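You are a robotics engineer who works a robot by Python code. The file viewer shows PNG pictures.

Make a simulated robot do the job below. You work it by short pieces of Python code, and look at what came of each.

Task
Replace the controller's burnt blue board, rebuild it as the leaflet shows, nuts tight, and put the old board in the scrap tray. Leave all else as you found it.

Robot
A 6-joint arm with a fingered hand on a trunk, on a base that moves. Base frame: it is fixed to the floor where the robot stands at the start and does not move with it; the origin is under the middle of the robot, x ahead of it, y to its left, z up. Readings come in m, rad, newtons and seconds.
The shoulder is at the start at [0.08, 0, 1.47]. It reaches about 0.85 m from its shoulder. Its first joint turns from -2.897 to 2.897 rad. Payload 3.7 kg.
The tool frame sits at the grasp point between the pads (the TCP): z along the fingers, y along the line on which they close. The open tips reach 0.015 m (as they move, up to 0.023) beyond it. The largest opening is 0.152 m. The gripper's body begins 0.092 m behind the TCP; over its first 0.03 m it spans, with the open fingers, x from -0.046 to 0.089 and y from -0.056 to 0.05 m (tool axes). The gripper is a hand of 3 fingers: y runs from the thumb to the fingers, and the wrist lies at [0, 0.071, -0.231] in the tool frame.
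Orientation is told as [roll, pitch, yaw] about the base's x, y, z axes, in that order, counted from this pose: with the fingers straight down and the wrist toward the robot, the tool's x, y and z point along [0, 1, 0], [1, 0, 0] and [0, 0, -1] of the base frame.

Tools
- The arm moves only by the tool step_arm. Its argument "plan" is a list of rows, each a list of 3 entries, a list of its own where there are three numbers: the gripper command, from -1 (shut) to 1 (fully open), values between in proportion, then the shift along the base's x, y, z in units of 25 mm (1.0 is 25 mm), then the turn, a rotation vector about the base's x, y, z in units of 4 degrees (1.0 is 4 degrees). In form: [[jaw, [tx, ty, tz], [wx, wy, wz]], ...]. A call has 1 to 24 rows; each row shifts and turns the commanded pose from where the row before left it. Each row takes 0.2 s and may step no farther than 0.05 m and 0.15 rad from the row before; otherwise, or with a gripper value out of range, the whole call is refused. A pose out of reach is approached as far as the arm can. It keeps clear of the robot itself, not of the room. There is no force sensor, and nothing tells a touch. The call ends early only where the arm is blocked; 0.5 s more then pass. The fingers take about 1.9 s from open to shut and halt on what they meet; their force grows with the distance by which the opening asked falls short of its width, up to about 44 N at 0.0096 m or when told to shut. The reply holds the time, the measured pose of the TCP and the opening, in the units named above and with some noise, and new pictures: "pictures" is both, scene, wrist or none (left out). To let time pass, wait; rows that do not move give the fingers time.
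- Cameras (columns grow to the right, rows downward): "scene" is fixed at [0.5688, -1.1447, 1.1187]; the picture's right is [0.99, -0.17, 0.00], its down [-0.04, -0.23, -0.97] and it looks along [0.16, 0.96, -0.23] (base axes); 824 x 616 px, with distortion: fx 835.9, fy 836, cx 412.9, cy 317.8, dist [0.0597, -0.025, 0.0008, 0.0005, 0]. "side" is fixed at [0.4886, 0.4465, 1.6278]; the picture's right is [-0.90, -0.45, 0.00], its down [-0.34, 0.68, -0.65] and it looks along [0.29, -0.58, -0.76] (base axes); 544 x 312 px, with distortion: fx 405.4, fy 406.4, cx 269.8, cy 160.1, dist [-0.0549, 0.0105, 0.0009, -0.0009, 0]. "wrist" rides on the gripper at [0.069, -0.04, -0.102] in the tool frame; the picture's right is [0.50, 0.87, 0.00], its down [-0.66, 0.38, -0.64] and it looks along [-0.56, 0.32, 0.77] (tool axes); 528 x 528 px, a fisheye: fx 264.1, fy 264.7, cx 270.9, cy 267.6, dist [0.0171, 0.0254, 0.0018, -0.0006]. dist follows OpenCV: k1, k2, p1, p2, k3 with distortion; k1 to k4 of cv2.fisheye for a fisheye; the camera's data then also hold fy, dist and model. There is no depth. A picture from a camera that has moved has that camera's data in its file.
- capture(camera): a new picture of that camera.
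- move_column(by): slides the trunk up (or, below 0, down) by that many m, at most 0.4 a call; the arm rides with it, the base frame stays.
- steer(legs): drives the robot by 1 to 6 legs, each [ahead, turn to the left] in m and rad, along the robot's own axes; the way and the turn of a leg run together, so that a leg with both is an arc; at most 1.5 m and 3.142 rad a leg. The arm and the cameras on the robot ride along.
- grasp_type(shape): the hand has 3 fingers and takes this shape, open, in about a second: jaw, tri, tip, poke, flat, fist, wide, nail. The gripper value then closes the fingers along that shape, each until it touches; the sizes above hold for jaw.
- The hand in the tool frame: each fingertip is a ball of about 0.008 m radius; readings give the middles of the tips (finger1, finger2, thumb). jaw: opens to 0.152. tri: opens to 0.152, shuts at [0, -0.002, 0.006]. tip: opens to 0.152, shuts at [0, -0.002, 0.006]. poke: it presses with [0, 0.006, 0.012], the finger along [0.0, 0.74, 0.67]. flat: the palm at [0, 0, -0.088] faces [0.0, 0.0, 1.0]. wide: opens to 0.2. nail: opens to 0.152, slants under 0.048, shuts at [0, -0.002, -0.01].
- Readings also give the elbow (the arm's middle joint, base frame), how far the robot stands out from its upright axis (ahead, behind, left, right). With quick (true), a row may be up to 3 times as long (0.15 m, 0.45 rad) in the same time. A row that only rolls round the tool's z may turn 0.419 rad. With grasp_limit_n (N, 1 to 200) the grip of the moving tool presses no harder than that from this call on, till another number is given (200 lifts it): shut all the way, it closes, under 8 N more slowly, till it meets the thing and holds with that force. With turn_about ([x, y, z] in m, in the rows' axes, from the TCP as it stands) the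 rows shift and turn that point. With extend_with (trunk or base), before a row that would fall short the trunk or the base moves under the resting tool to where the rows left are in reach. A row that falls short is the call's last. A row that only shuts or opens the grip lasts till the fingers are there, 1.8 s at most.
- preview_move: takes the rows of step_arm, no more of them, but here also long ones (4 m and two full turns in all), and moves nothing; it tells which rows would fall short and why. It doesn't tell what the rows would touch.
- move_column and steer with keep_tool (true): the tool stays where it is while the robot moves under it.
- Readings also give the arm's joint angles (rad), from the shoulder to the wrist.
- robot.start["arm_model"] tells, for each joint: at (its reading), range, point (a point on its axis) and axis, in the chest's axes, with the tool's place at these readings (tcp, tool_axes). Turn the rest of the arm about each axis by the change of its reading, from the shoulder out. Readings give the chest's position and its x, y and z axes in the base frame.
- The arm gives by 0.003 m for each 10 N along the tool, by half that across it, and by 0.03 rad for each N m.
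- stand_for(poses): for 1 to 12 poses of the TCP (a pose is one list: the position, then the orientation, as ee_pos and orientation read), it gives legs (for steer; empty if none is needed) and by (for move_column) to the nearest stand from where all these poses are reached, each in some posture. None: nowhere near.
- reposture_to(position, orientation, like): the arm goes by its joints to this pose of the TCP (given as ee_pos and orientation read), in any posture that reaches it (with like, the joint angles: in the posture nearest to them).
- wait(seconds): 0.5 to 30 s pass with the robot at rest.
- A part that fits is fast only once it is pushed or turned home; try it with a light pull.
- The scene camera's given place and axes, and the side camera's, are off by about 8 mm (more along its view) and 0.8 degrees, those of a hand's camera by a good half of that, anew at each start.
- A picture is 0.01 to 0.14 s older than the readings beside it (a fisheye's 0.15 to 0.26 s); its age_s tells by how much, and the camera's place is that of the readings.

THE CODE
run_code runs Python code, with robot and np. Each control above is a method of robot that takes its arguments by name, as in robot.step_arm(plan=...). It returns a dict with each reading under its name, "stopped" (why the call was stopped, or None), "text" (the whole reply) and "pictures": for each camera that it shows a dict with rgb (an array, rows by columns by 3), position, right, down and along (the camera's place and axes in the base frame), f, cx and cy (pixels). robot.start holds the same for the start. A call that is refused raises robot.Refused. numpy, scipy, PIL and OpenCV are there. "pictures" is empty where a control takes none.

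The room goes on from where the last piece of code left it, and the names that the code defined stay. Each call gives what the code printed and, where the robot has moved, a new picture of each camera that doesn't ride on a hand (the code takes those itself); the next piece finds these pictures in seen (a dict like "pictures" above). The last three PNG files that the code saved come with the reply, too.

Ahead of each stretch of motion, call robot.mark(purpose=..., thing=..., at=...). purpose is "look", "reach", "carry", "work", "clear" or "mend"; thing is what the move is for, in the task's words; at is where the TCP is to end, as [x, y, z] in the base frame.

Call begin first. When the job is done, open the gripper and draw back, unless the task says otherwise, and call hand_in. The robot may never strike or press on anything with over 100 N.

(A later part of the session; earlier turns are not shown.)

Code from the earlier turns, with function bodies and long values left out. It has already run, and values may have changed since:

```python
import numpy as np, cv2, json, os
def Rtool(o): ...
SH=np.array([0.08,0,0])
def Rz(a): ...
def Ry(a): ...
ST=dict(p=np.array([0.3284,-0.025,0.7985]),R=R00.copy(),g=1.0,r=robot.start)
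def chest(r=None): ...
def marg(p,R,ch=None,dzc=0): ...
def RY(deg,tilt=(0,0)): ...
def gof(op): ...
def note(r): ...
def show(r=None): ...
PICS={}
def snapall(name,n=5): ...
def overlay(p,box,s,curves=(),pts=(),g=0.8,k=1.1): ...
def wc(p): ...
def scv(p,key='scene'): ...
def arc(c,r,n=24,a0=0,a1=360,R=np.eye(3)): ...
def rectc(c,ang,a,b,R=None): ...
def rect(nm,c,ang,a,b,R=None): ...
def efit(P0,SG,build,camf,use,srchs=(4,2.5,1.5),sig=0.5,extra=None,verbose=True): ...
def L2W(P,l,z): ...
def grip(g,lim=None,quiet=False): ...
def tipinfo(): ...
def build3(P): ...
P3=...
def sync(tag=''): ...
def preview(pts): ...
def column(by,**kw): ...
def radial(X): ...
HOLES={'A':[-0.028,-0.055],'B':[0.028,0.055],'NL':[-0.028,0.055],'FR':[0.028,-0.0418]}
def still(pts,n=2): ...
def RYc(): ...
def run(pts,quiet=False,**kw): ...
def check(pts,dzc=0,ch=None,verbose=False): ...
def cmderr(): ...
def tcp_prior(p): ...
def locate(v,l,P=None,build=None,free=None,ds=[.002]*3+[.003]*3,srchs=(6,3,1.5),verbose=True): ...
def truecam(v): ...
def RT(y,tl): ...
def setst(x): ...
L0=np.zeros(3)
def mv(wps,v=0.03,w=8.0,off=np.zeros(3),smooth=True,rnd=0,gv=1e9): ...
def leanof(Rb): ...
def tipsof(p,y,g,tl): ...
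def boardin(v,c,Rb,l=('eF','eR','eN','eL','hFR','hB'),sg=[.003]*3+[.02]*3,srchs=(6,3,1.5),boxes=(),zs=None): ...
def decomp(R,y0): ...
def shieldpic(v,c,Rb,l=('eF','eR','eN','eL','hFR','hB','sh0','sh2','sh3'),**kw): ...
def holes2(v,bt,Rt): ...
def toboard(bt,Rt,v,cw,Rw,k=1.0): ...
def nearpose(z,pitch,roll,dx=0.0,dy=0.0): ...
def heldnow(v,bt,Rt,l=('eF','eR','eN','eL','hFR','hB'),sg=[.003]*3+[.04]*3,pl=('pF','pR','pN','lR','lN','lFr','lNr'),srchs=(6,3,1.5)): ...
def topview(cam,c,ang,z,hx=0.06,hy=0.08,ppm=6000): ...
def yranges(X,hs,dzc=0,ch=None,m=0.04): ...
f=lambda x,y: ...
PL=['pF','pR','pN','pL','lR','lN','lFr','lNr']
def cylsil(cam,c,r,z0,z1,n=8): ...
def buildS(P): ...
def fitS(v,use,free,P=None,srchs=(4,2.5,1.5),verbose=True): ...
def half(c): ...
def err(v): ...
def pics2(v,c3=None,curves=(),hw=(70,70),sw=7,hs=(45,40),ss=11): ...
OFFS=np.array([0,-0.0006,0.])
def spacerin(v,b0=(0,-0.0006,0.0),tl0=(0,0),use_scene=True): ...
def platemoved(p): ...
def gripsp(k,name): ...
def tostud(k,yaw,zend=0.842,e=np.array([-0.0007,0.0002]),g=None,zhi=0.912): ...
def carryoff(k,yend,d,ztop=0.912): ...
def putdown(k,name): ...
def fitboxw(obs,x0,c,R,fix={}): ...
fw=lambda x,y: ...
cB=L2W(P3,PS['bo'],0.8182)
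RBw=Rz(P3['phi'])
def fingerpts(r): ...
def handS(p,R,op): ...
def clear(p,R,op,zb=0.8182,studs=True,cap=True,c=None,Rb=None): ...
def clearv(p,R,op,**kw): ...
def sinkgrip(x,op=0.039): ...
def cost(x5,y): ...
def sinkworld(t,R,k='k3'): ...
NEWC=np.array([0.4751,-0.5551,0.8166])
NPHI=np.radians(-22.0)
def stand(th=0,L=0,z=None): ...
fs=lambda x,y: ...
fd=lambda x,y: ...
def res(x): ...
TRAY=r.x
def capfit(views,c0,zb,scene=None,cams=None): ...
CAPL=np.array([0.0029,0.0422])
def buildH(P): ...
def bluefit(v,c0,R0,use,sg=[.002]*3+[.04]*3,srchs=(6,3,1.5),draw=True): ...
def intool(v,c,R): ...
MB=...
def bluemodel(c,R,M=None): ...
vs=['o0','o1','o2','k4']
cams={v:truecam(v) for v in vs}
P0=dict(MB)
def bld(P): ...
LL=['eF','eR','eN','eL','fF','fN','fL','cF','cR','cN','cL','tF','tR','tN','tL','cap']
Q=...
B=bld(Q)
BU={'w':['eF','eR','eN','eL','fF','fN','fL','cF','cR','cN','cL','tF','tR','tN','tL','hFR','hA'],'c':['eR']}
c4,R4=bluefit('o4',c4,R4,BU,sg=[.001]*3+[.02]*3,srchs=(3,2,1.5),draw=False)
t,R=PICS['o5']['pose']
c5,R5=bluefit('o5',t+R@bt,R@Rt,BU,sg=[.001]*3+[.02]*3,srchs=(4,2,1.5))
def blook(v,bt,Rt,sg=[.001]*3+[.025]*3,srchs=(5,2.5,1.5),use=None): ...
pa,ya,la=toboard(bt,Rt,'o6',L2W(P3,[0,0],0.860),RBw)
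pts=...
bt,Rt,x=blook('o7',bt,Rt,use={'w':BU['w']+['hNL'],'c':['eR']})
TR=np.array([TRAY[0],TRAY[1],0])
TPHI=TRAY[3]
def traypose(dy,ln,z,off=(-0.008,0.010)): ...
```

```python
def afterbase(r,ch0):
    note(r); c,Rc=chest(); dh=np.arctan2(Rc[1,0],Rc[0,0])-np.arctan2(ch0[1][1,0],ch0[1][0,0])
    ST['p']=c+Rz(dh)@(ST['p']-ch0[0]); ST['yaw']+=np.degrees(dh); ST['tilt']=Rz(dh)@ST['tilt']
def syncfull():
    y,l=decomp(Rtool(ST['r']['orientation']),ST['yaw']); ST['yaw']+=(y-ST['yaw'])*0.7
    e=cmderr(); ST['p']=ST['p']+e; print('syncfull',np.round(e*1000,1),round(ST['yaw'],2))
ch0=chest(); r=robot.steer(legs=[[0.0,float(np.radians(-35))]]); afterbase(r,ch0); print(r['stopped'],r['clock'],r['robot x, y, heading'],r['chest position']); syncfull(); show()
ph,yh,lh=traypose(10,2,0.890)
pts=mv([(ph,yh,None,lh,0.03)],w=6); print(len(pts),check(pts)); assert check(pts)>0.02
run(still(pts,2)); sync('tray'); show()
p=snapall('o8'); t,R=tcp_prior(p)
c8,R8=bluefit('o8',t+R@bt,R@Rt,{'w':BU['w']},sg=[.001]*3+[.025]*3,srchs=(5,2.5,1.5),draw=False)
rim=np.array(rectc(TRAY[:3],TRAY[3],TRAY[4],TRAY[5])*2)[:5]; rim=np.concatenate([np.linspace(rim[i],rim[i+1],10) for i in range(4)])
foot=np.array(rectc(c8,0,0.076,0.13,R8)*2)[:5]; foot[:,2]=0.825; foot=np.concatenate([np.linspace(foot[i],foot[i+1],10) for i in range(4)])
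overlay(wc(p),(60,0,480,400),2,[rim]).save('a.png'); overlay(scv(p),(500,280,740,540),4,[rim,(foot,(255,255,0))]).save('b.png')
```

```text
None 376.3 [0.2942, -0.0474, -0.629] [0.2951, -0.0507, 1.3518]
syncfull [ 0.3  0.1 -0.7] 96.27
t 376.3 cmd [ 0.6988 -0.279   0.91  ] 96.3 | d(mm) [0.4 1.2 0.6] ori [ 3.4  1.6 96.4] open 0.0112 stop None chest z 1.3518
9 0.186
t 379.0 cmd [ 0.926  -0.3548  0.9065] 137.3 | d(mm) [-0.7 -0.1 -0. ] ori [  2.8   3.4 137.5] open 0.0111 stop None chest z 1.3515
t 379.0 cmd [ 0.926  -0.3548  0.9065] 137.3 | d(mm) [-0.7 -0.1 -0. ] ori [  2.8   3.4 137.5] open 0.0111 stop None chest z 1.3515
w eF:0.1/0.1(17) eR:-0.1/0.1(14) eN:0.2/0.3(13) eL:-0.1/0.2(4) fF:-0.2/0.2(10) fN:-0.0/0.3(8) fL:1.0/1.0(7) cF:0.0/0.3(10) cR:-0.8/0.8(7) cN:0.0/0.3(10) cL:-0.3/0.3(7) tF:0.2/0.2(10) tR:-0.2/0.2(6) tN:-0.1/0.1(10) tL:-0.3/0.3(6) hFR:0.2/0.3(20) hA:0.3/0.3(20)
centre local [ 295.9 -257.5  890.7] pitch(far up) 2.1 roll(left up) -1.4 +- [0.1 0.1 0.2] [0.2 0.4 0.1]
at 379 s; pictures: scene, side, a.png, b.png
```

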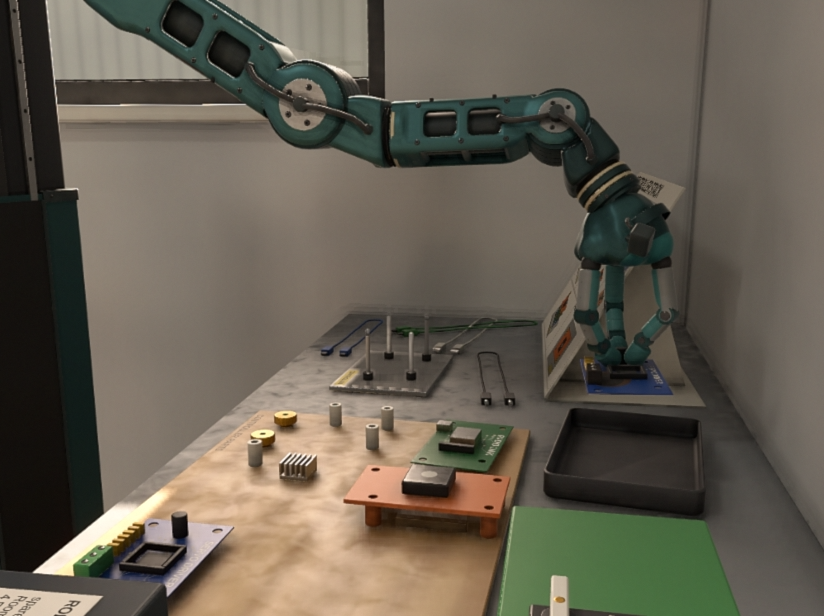

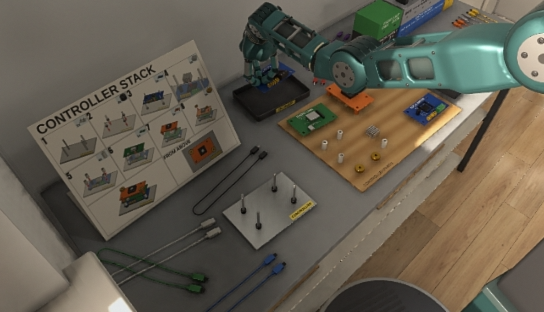

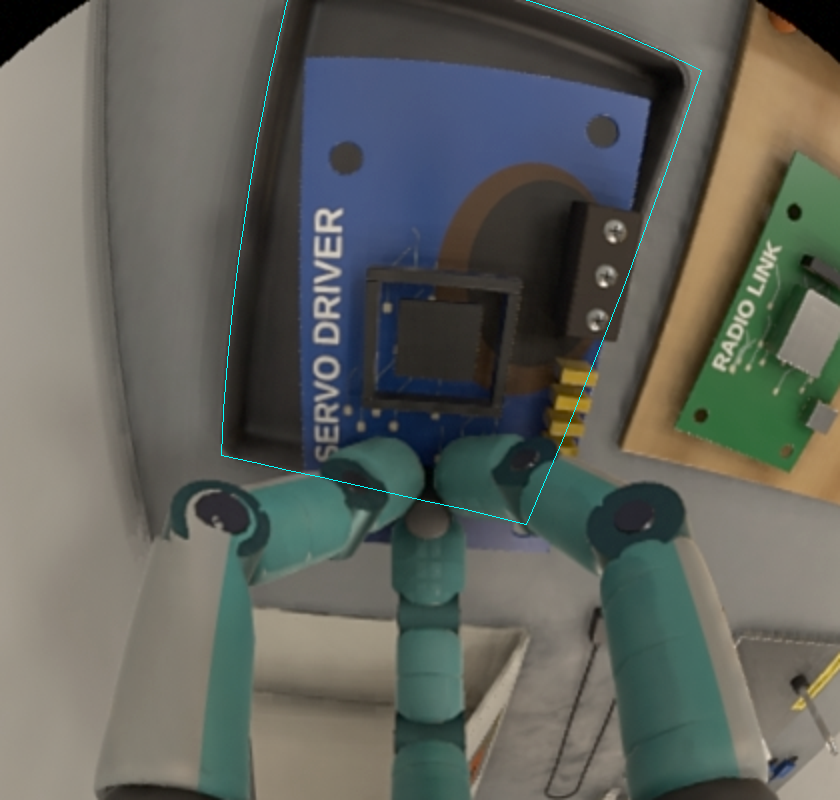

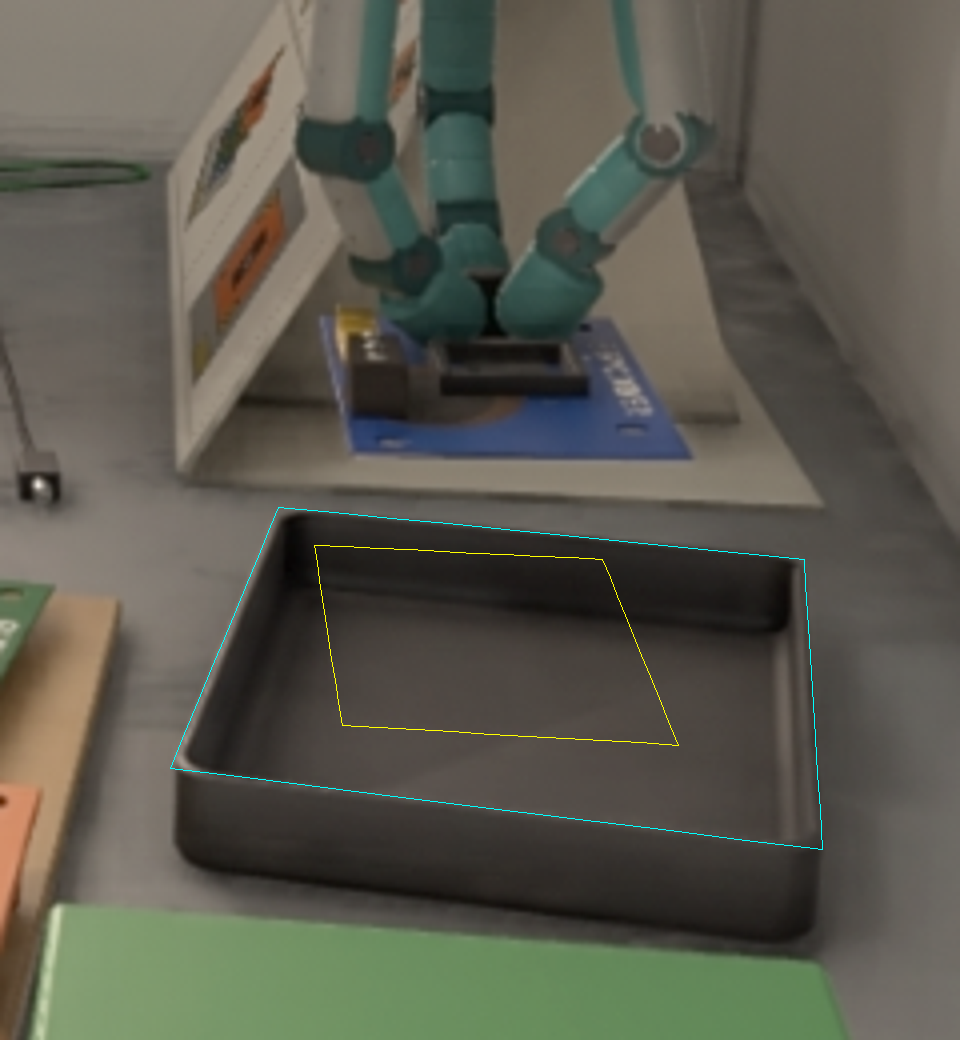

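```python
column(-0.072)
p=snapall('o9'); t,R=tcp_prior(p); c9=t+R@bt; print('board centre',c9)
pts=mv([(ST['p']+Rz(TPHI)@[0.002,-0.001,0]+[0,0,0.8072-c9[2]],None,None,ST['tilt']+Rz(TPHI)@[0.8,0.8,0],0.005)],smooth=False); print(check(pts)); assert check(pts)>0.005
run(still(pts,2)); p=snapall('o10'); t,R=tcp_prior(p)
c10,R10=bluefit('o10',t+R@bt,R@Rt,{'w':BU['w']},sg=[.001]*3+[.025]*3,srchs=(5,2.5,1.5),draw=False)
robot.mark(purpose='clear',thing='old blue board',at=[float(a) for a in ST['p']+[0,0,0.09]])
grip(gof(0.021),14); p=snapall('o11')
c11,R11=bluefit('o11',c10,R10,{'w':BU['w']},sg=[.002]*3+[.04]*3,srchs=(6,3,1.5),draw=False)
overlay(wc(p),(60,0,480,400),2,[rim]).save('a.png'); overlay(scv(p),(500,330,740,540),4).save('b.png')
```

```text
sync column [-0.2 -0.7 -0.2]
t 380.4 cmd [ 0.9258 -0.3555  0.8343] 137.3 | d(mm) [0.3 1.2 1.3] ori [  2.8   3.4 137.5] open 0.0111 stop None chest z 1.278
board centre [ 0.9112 -0.3938  0.8185]
0.12
t 381.9 cmd [ 0.9272 -0.3573  0.823 ] 137.3 | d(mm) [-1.1 -0.6 -0.5] ori [  2.6   2.6 137.3] open 0.0111 stop None chest z 1.2781
w eF:0.0/0.1(17) eR:-0.1/0.1(14) eN:0.6/0.6(13) eL:-0.1/0.2(4) fF:-0.3/0.3(10) fN:-0.0/0.4(9) fL:1.0/1.0(7) cF:-0.0/0.2(10) cR:-0.4/0.4(7) cN:-0.4/0.4(10) cL:-0.3/0.3(7) tF:0.0/0.1(10) tR:-0.1/0.1(6) tN:-0.2/0.2(1) tL:-0.2/0.4(5) hFR:0.1/0.2(20) hA:0.1/0.2(20)
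centre local [ 297.3 -258.9  807. ] pitch(far up) 1.1 roll(left up) -0.6 +- [0.1 0.1 0.2] [0.2 0.4 0.1]
t 383.2 cmd [ 0.9272 -0.3573  0.823 ] 137.3 | d(mm) [-1.1 -0.5 -0.4] ori [  2.6   2.6 137.3] open 0.0208 stop None chest z 1.2781
w eF:-0.0/0.2(15) eR:-0.2/0.2(14) eN:0.2/0.5(11) eL:-0.0/0.0(6) fF:-0.2/0.2(10) fN:0.3/0.3(9) fL:0.4/0.4(7) cF:0.1/0.1(10) cR:-0.5/0.5(7) cN:-0.1/0.4(8) cL:-0.5/0.5(7) tF:0.3/0.3(10) tR:-0.2/0.2(7) tL:-0.3/0.6(5) hFR:0.3/0.5(20) hA:0.3/0.3(20)
centre local [ 297.6 -258.7  803.6] pitch(far up) 0.1 roll(left up) 0.3 +- [0.1 0.1 0.2] [0.2 0.4 0.1]
at 383 s; pictures: scene, side, a.png, b.png
```

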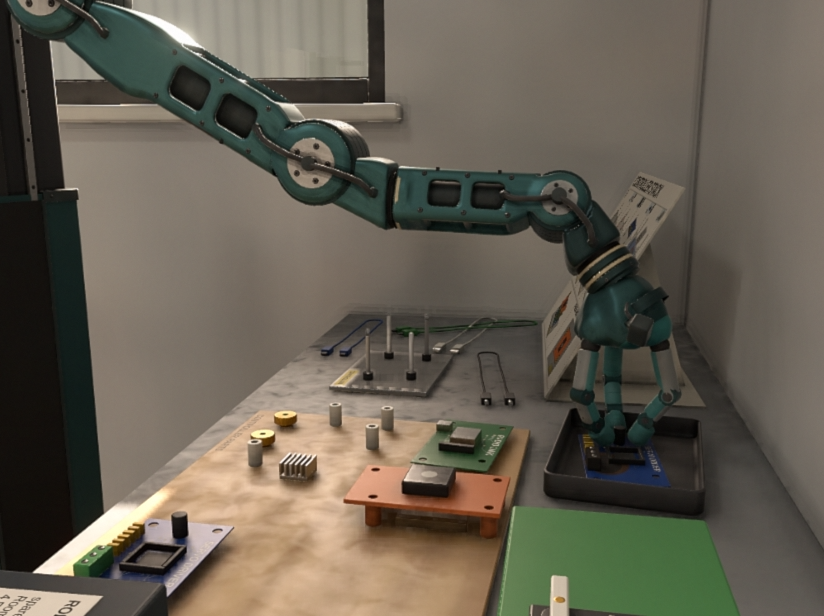

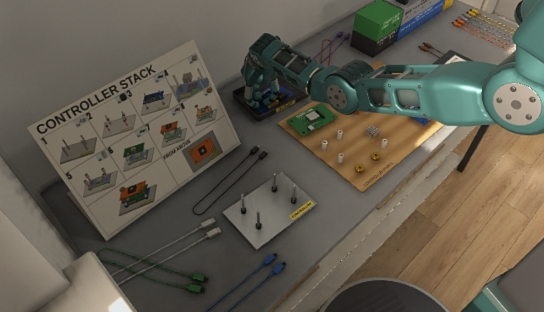

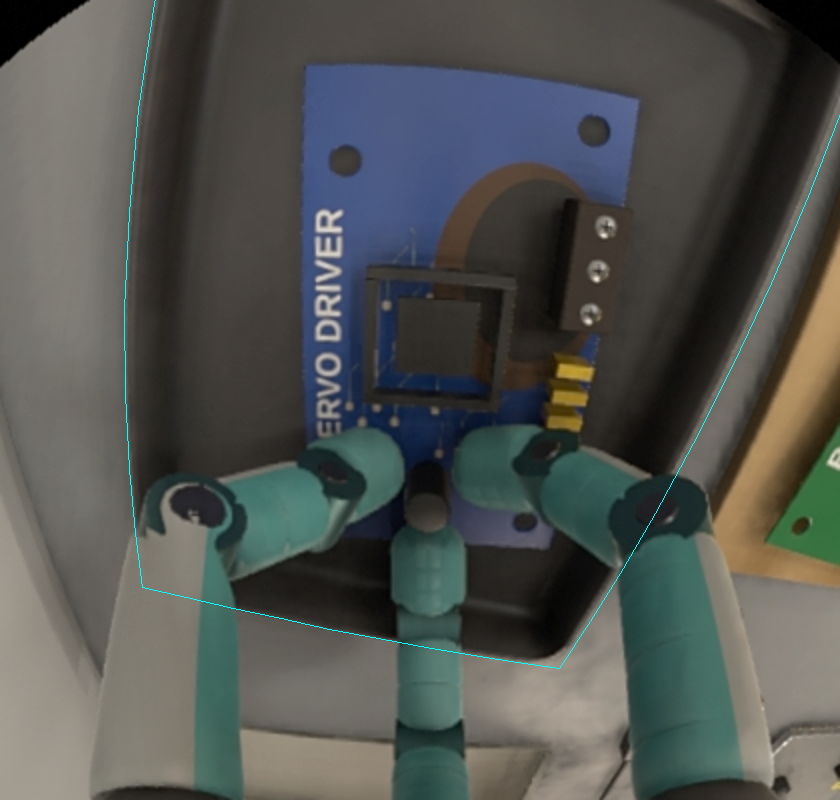

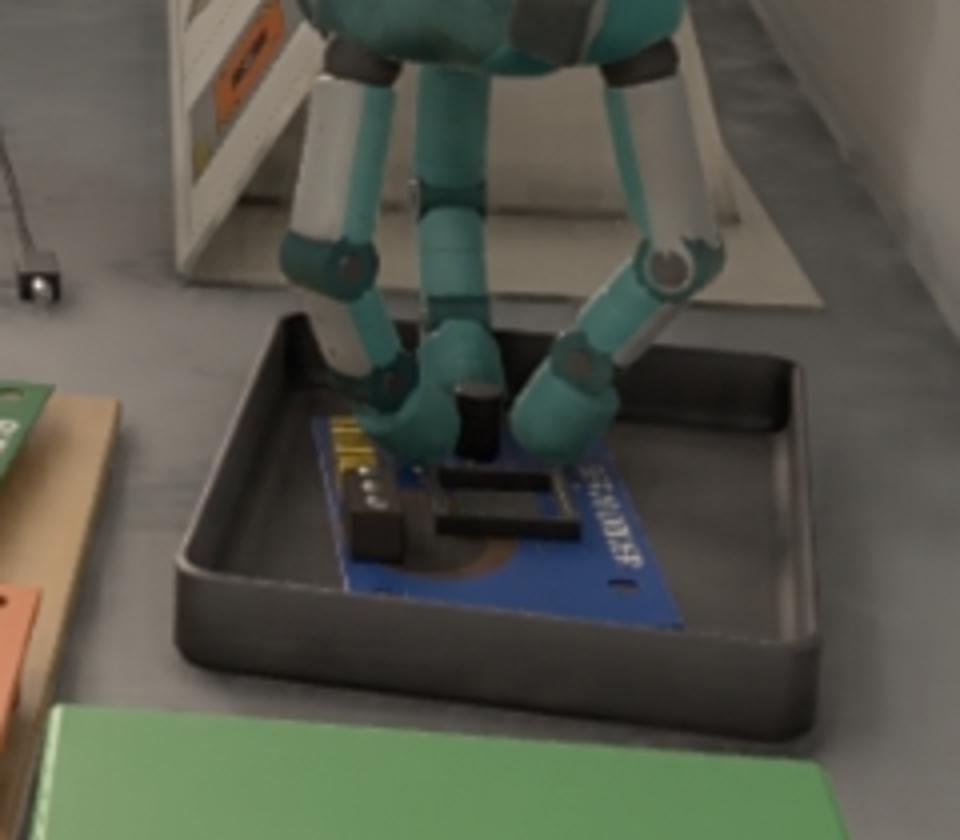

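```python
column(0.172)
p=snapall('n0',n=6); cs=scv(p)
def bld(P):
    R=Rz(P['a']); c=np.r_[P['c'],P['z']]; B=bluemodel(c,R); B['cs']=cylsil(cs,(c+R@np.r_[MB['cp'],0])[:2],MB['cr'],c[2]+0.002,c[2]+0.016,8); return B
cams={'c':cs,'d':scv(p,'side')}
Q,S=efit(dict(c=NEWC[:2],z=0.8166,a=NPHI),dict(c=0.003,z=0.0007,a=0.02),bld,lambda P,k:cams[k],{'c':['eF','eL','hB','hNL','fR','fF','fL','fN','tR','tF','tN','cap','cs'],'d':['eF','eL','eN','eR']},srchs=(5,2.5,1.5))
NEWC=np.r_[Q['c'],Q['z']]; NPHI=float(Q['a']); print(NEWC,np.degrees(NPHI),S)
capN=NEWC+Rz(NPHI)@np.r_[MB['cp'],0]; B=bld(Q); overlay(cs,(50,495,250,605),6,[B[k][0] for k in['eF','eL','hB','hNL','fR','fF','fL','fN','tR','tF','tN','cap']]).save('a.png')
sh=chest()[0]+chest()[1]@SH; print('shoulder',sh,radial(capN))
YN=np.degrees(NPHI)+150+3-240; print('YN',YN)
for rel in (90,60,30,0,-30,-60):
    print(rel,[(r_,[round(z,3) for z in np.arange(0.84,0.97,0.005) if marg(np.r_[sh[:2]+r_*np.array([0.5,-0.866]),z],RY(-60+rel))[1]>0.04][::100] , max([round(z,3) for z in np.arange(0.84,0.97,0.005) if marg(np.r_[sh[:2]+r_*np.array([0.5,-0.866]),z],RY(-60+rel))[1]>0.04]+[0])) for r_ in(0.40,0.42,0.44,0.47)])
print([(round(z,3),round(marg(np.r_[capN[:2],z],RY(YN))[1],2)) for z in np.arange(0.86,0.93,0.01)])
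```

```text
t 386.0 cmd [ 0.9272 -0.3573  0.995 ] 137.3 | d(mm) [-0.7  0.8 -0.8] ori [  2.6   2.6 137.3] open 0.0206 stop None chest z 1.4498
c eF:-0.1/0.1(17) eL:-0.2/0.3(12) hB:0.3/0.3(19) hNL:0.1/0.2(20) fR:-0.0/0.1(7) fF:-0.0/0.1(10) fL:-1.0/1.0(6) fN:-0.3/0.3(10) tR:1.0/1.0(2) tF:-0.1/0.1(10) tN:-0.1/0.1(10) cap:-0.2/0.5(20) cs:0.1/0.1(16)
d eF:-0.5/0.5(20) eL:0.1/0.1(14) eN:0.1/0.2(20) eR:0.2/0.2(14)
[ 0.4744 -0.5545  0.8162] -22.161023442189745 {'c': array([0.0001, 0.0004]), 'z': array([0.0002]), 'a': array([0.0029])}
shoulder [ 0.3603 -0.098   1.4498] (np.float64(-72.42311949784161), np.float64(0.43906109262463605))
YN -109.16102344218973
90 [(0.4, [np.float64(0.84)], np.float64(0.965)), (0.42, [np.float64(0.84)], np.float64(0.965)), (0.44, [np.float64(0.84)], np.float64(0.965)), (0.47, [np.float64(0.85)], np.float64(0.965))]
60 [(0.4, [np.float64(0.84)], np.float64(0.885)), (0.42, [np.float64(0.84)], np.float64(0.9)), (0.44, [np.float64(0.855)], np.float64(0.915)), (0.47, [np.float64(0.9)], np.float64(0.945))]
30 [(0.4, [np.float64(0.84)], np.float64(0.855)), (0.42, [np.float64(0.86)], np.float64(0.875)), (0.44, [np.float64(0.89)], np.float64(0.895)), (0.47, [], 0)]
0 [(0.4, [np.float64(0.845)], np.float64(0.85)), (0.42, [np.float64(0.87)], np.float64(0.87)), (0.44, [], 0), (0.47, [], 0)]
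-30 [(0.4, [np.float64(0.84)], np.float64(0.855)), (0.42, [np.float64(0.86)], np.float64(0.875)), (0.44, [np.float64(0.89)], np.float64(0.895)), (0.47, [], 0)]
-60 [(0.4, [np.float64(0.84)], np.float64(0.885)), (0.42, [np.float64(0.84)], np.float64(0.9)), (0.44, [np.float64(0.855)], np.float64(0.915)), (0.47, [np.float64(0.9)], np.float64(0.945))]
[(np.float64(0.86), np.float64(-0.08)), (np.float64(0.87), np.float64(-0.02)), (np.float64(0.88), np.float64(0.05)), (np.float64(0.89), np.float64(0.08)), (np.float64(0.9), np.float64(0.02)), (np.float64(0.91), np.float64(-0.03)), (np.float64(0.92), np.float64(-0.08)), (np.float64(0.93), np.float64(-0.12))]
at 386 s; pictures: scene, side, a.png
```

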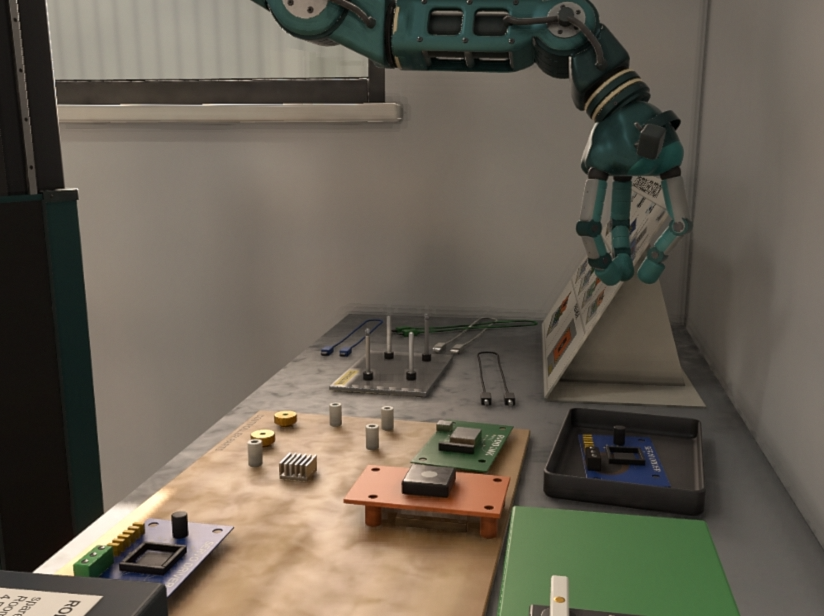

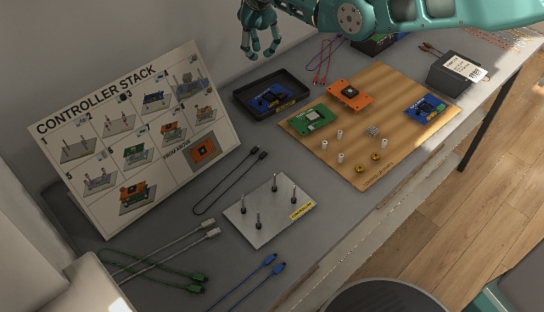

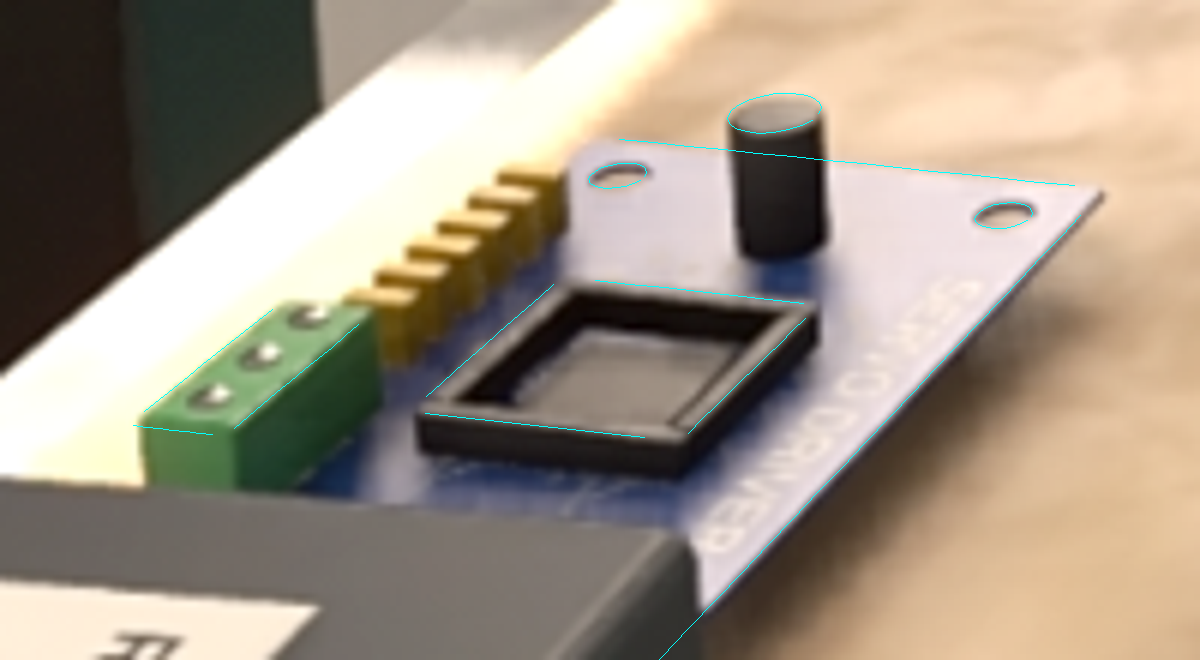

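```python
YN=-111.0
def pol(r_,a,z): return np.r_[sh[:2]+r_*np.array([np.cos(np.radians(a)),np.sin(np.radians(a))]),z]
Xn=np.r_[capN[:2],0.887]-RY(YN)@OFFS
W=[(pol(0.54,-35,0.955),-35+115,None,L0),(pol(0.458,-47,0.908),-47+60),(pol(0.428,-56,0.879),-56+27),(pol(0.419,-62,0.869),-62+5),(pol(0.420,-66,0.870),-66-9),(pol(0.430,-70,0.879),-70-26),(Xn,YN,None,None,0.012)]
pts=mv(W,v=0.045,w=13,rnd=0.5); print(len(pts),[round(marg(x_[0],RT(x_[1],x_[3]))[1],2) for x_ in pts]); print(preview(pts))
```

```text
21 [np.float64(0.17), np.float64(0.24), np.float64(0.28), np.float64(0.29), np.float64(0.29), np.float64(0.28), np.float64(0.27), np.float64(0.25), np.float64(0.22), np.float64(0.15), np.float64(0.11), np.float64(0.08), np.float64(0.07), np.float64(0.07), np.float64(0.06), np.float64(0.05), np.float64(0.05), np.float64(0.06), np.float64(0.07), np.float64(0.09), np.float64(0.09)]
every row is in reach
at 386 s; pictures: scene, side
```

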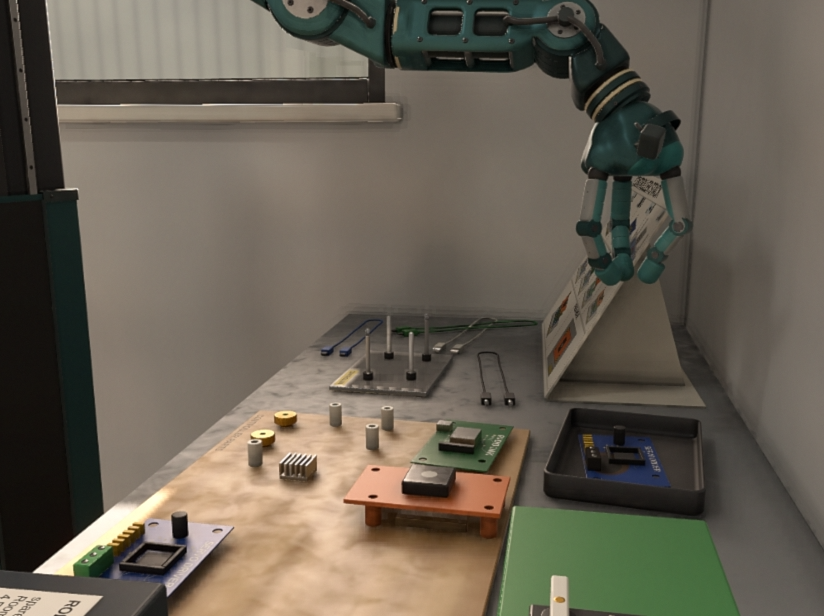

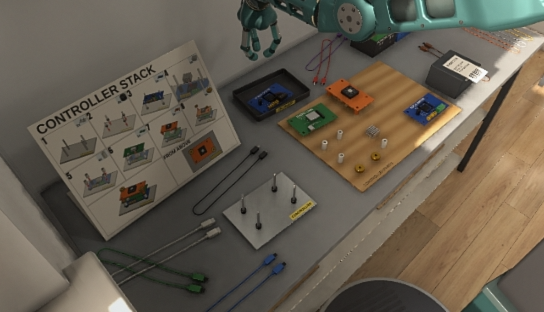

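```python
robot.mark(purpose='reach',thing='new blue board',at=[*map(float,capN[:2]),0.833])
run(still(pts,2),quick=True); sync('n')
p=snapall('n1')
ALLB=['eF','eR','eN','eL','fF','fN','fL','fR','cF','cR','cN','cL','tF','tR','tN','tL','hFR','hA','hB','hNL','cap']
cN1,RN1=bluefit('n1',NEWC,Rz(NPHI),{'w':ALLB},sg=[.003]*3+[.008,.008,.02],srchs=(5,2.5,1.5),draw=False); btN,RtN=intool('n1',cN1,RN1)
print('cap base in tool',np.round((btN+RtN@np.r_[MB['cp'],0])*1000,1),cN1-NEWC)
def drawblue(v,c,R,box=(60,0,480,400),s_=3,l=ALLB,f='a.png'):
    B=bluemodel(c,R); overlay(truecam(v) if 'pose' in PICS[v] else wc(v),box,s_,[B[k][0] for k in l]).save(f)
drawblue('n1',cN1,RN1)
```

```text
t 390.8 cmd [ 0.4927 -0.5171  0.887 ] -111.0 | d(mm) [-0.3  0.8 -0.7] ori [   0.5    0.2 -111.2] open 0.0207 stop None chest z 1.4498
sync n [-0.3  0.4  0.3]
w eF:-0.1/0.1(20) eR:-0.4/0.5(6) eN:-0.5/0.5(10) eL:0.4/0.5(12) fF:-0.5/0.5(8) fL:0.3/0.3(2) cF:0.4/0.4(1) cL:-0.3/0.3(1) tF:-0.1/0.2(3) tR:0.5/0.5(6) tN:-0.2/0.2(10) tL:-1.0/1.0(7) hFR:-0.4/0.4(20) hA:-0.0/0.1(14) hB:-0.0/0.1(20) cap:0.1/0.3(20)
centre local [ -44.9 -574.   815.1] pitch(far up) -0.1 roll(left up) -0.1 +- [0.2 0.1 0.4] [0.3 0.3 0.1]
cap base in tool [ 0.7  0.4 72.2] [ 0.0008 -0.0005 -0.0011]
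at 391 s; pictures: scene, side, a.png
```

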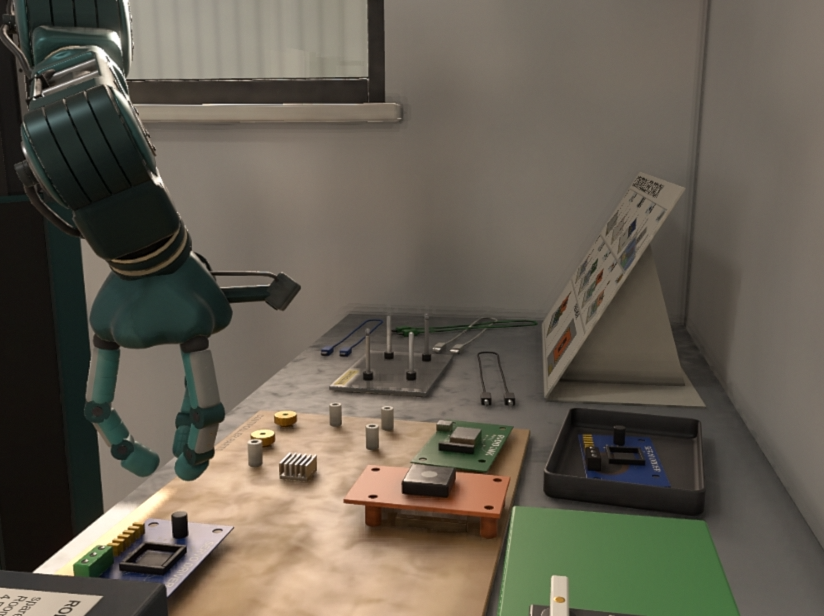

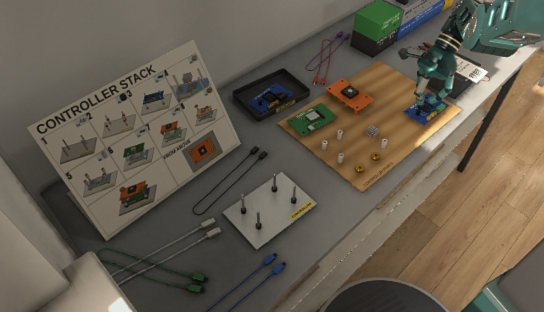

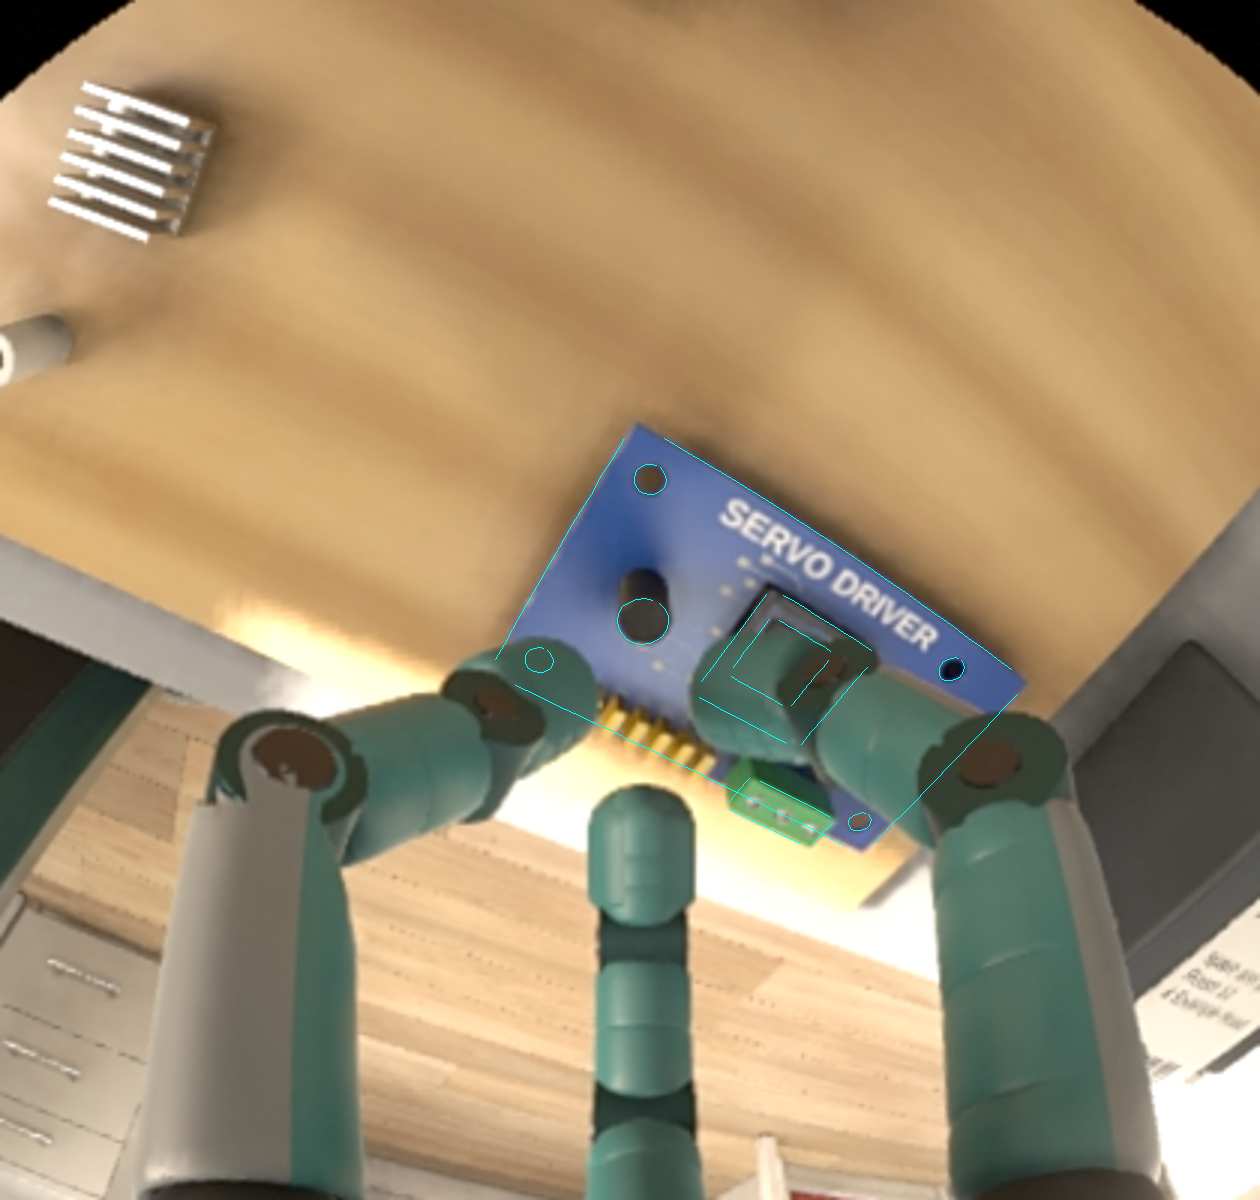

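```python
column(-0.050)
def capintool(v,c,R,**kw):
    c,R=bluefit(v,c,R,{'w':ALLB},sg=[.002]*3+[.008,.008,.01],srchs=(4,2.5,1.5),draw=False); bt,Rt=intool(v,c,R); d=bt+Rt@np.r_[MB['cp'],0]; print('cap base in tool',np.round(d*1000,1)); return c,R,d
p=snapall('n2'); cN2,RN2,d=capintool('n2',cN1,RN1)
tg=ST['p']+RYc()@(d-[0,-0.0003,0.0170]); pts=mv([(tg,)],v=0.003,smooth=False); print(check(pts)); assert check(pts)>0.01; run(still(pts,2))
p=snapall('n3'); cN3,RN3,d=capintool('n3',cN2,RN2); pics2('n3',hw=(80,80),sw=6,hs=(90,70),ss=6); assert np.abs(d[:2]).max()<0.002
grip(gof(0.006),14,quiet=True); run([(ST['p'],ST['yaw'],ST['g'],ST['tilt'])]*2); tipinfo(); sync('grip')
p=snapall('n4'); cN4,RN4,d=capintool('n4',cN3,RN3); drawblue('n4',cN4,RN4,f='c.png')
```

```text
t 392.0 cmd [ 0.4924 -0.5166  0.8373] -111.0 | d(mm) [-1.3 -0.6 -0.3] ori [   0.5    0.2 -111.2] open 0.0207 stop None chest z 1.4016
w eF:0.0/0.5(15) eR:-0.5/0.5(2) eN:-0.4/0.4(6) eL:0.1/0.2(6) fN:-0.1/0.2(9) fL:0.1/0.1(3) fR:0.6/0.6(3) cR:1.0/1.0(3) cN:0.4/0.4(10) cL:-0.1/0.1(2) tF:-0.3/0.3(10) tR:0.4/0.5(7) tN:-0.0/0.1(10) tL:-1.3/1.3(5) hFR:0.2/0.2(3) hA:0.4/0.6(20) hB:0.3/0.3(20) hNL:-0.2/0.5(6) cap:0.1/0.4(20)
centre local [ -45.1 -574.1  815.2] pitch(far up) -0.3 roll(left up) 0.1 +- [0.2 0.1 0.3] [0.2 0.3 0.1]
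cap base in tool [ 0.9  0.1 22.1]
0.068
t 393.0 cmd [ 0.4931 -0.5173  0.8322] -111.0 | d(mm) [-0.9 -0.3  2.4] ori [   0.6    0.2 -111.1] open 0.0215 stop None chest z 1.4017
w eF:0.0/0.5(15) eR:-0.4/0.4(2) eN:-0.6/0.7(11) eL:-0.3/0.3(5) fN:-0.0/0.5(9) fL:0.4/0.4(4) fR:0.3/0.3(4) cR:1.0/1.0(4) cN:0.2/0.3(10) cL:-0.0/0.0(4) tF:-0.2/0.2(10) tR:0.3/0.3(7) tN:-0.1/0.1(10) tL:-1.3/1.3(5) hA:0.2/0.4(20) hB:-0.0/0.2(20) hNL:-0.2/0.3(10) cap:0.5/0.6(12)
centre local [ -44.7 -574.1  816.4] pitch(far up) -0.2 roll(left up) -0.2 +- [0.3 0.1 0.4] [0.2 0.3 0.1]
cap base in tool [ 0.4 -0.2 16.5]
t 394.3 cmd [ 0.4931 -0.5173  0.8322] -111.0 | d(mm) [-0.4 -0.3 -0.1] ori [   0.5    0.2 -111.1] open 0.0127 stop None chest z 1.4016
tips [[11.2, 6.2, 5.4], [-8.4, 5.1, 4.6], [0.1, -11.6, 5.6]] centre [ 1.7 -0.3] r 11.5
w eF:-0.1/0.3(15) eR:0.4/1.0(2) eN:-0.6/0.6(7) eL:-0.2/0.4(6) fF:0.7/0.7(1) fN:0.0/0.5(10) fL:0.3/0.3(3) fR:0.3/0.3(3) cR:0.9/0.9(2) cN:0.2/0.2(10) cL:0.0/0.1(3) tF:-0.2/0.2(10) tR:0.3/0.3(7) tN:-0.2/0.2(10) tL:-1.3/1.3(6) hA:0.1/0.5(19) hB:0.2/0.3(20) cap:0.6/0.6(1)
centre local [ -45.2 -573.9  816.9] pitch(far up) -0.0 roll(left up) -0.0 +- [0.3 0.1 0.4] [0.3 0.4 0.1]
cap base in tool [ 0.1 -0.2 15.3]
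at 394 s; pictures: scene, side, a.png, b.png, c.png
```

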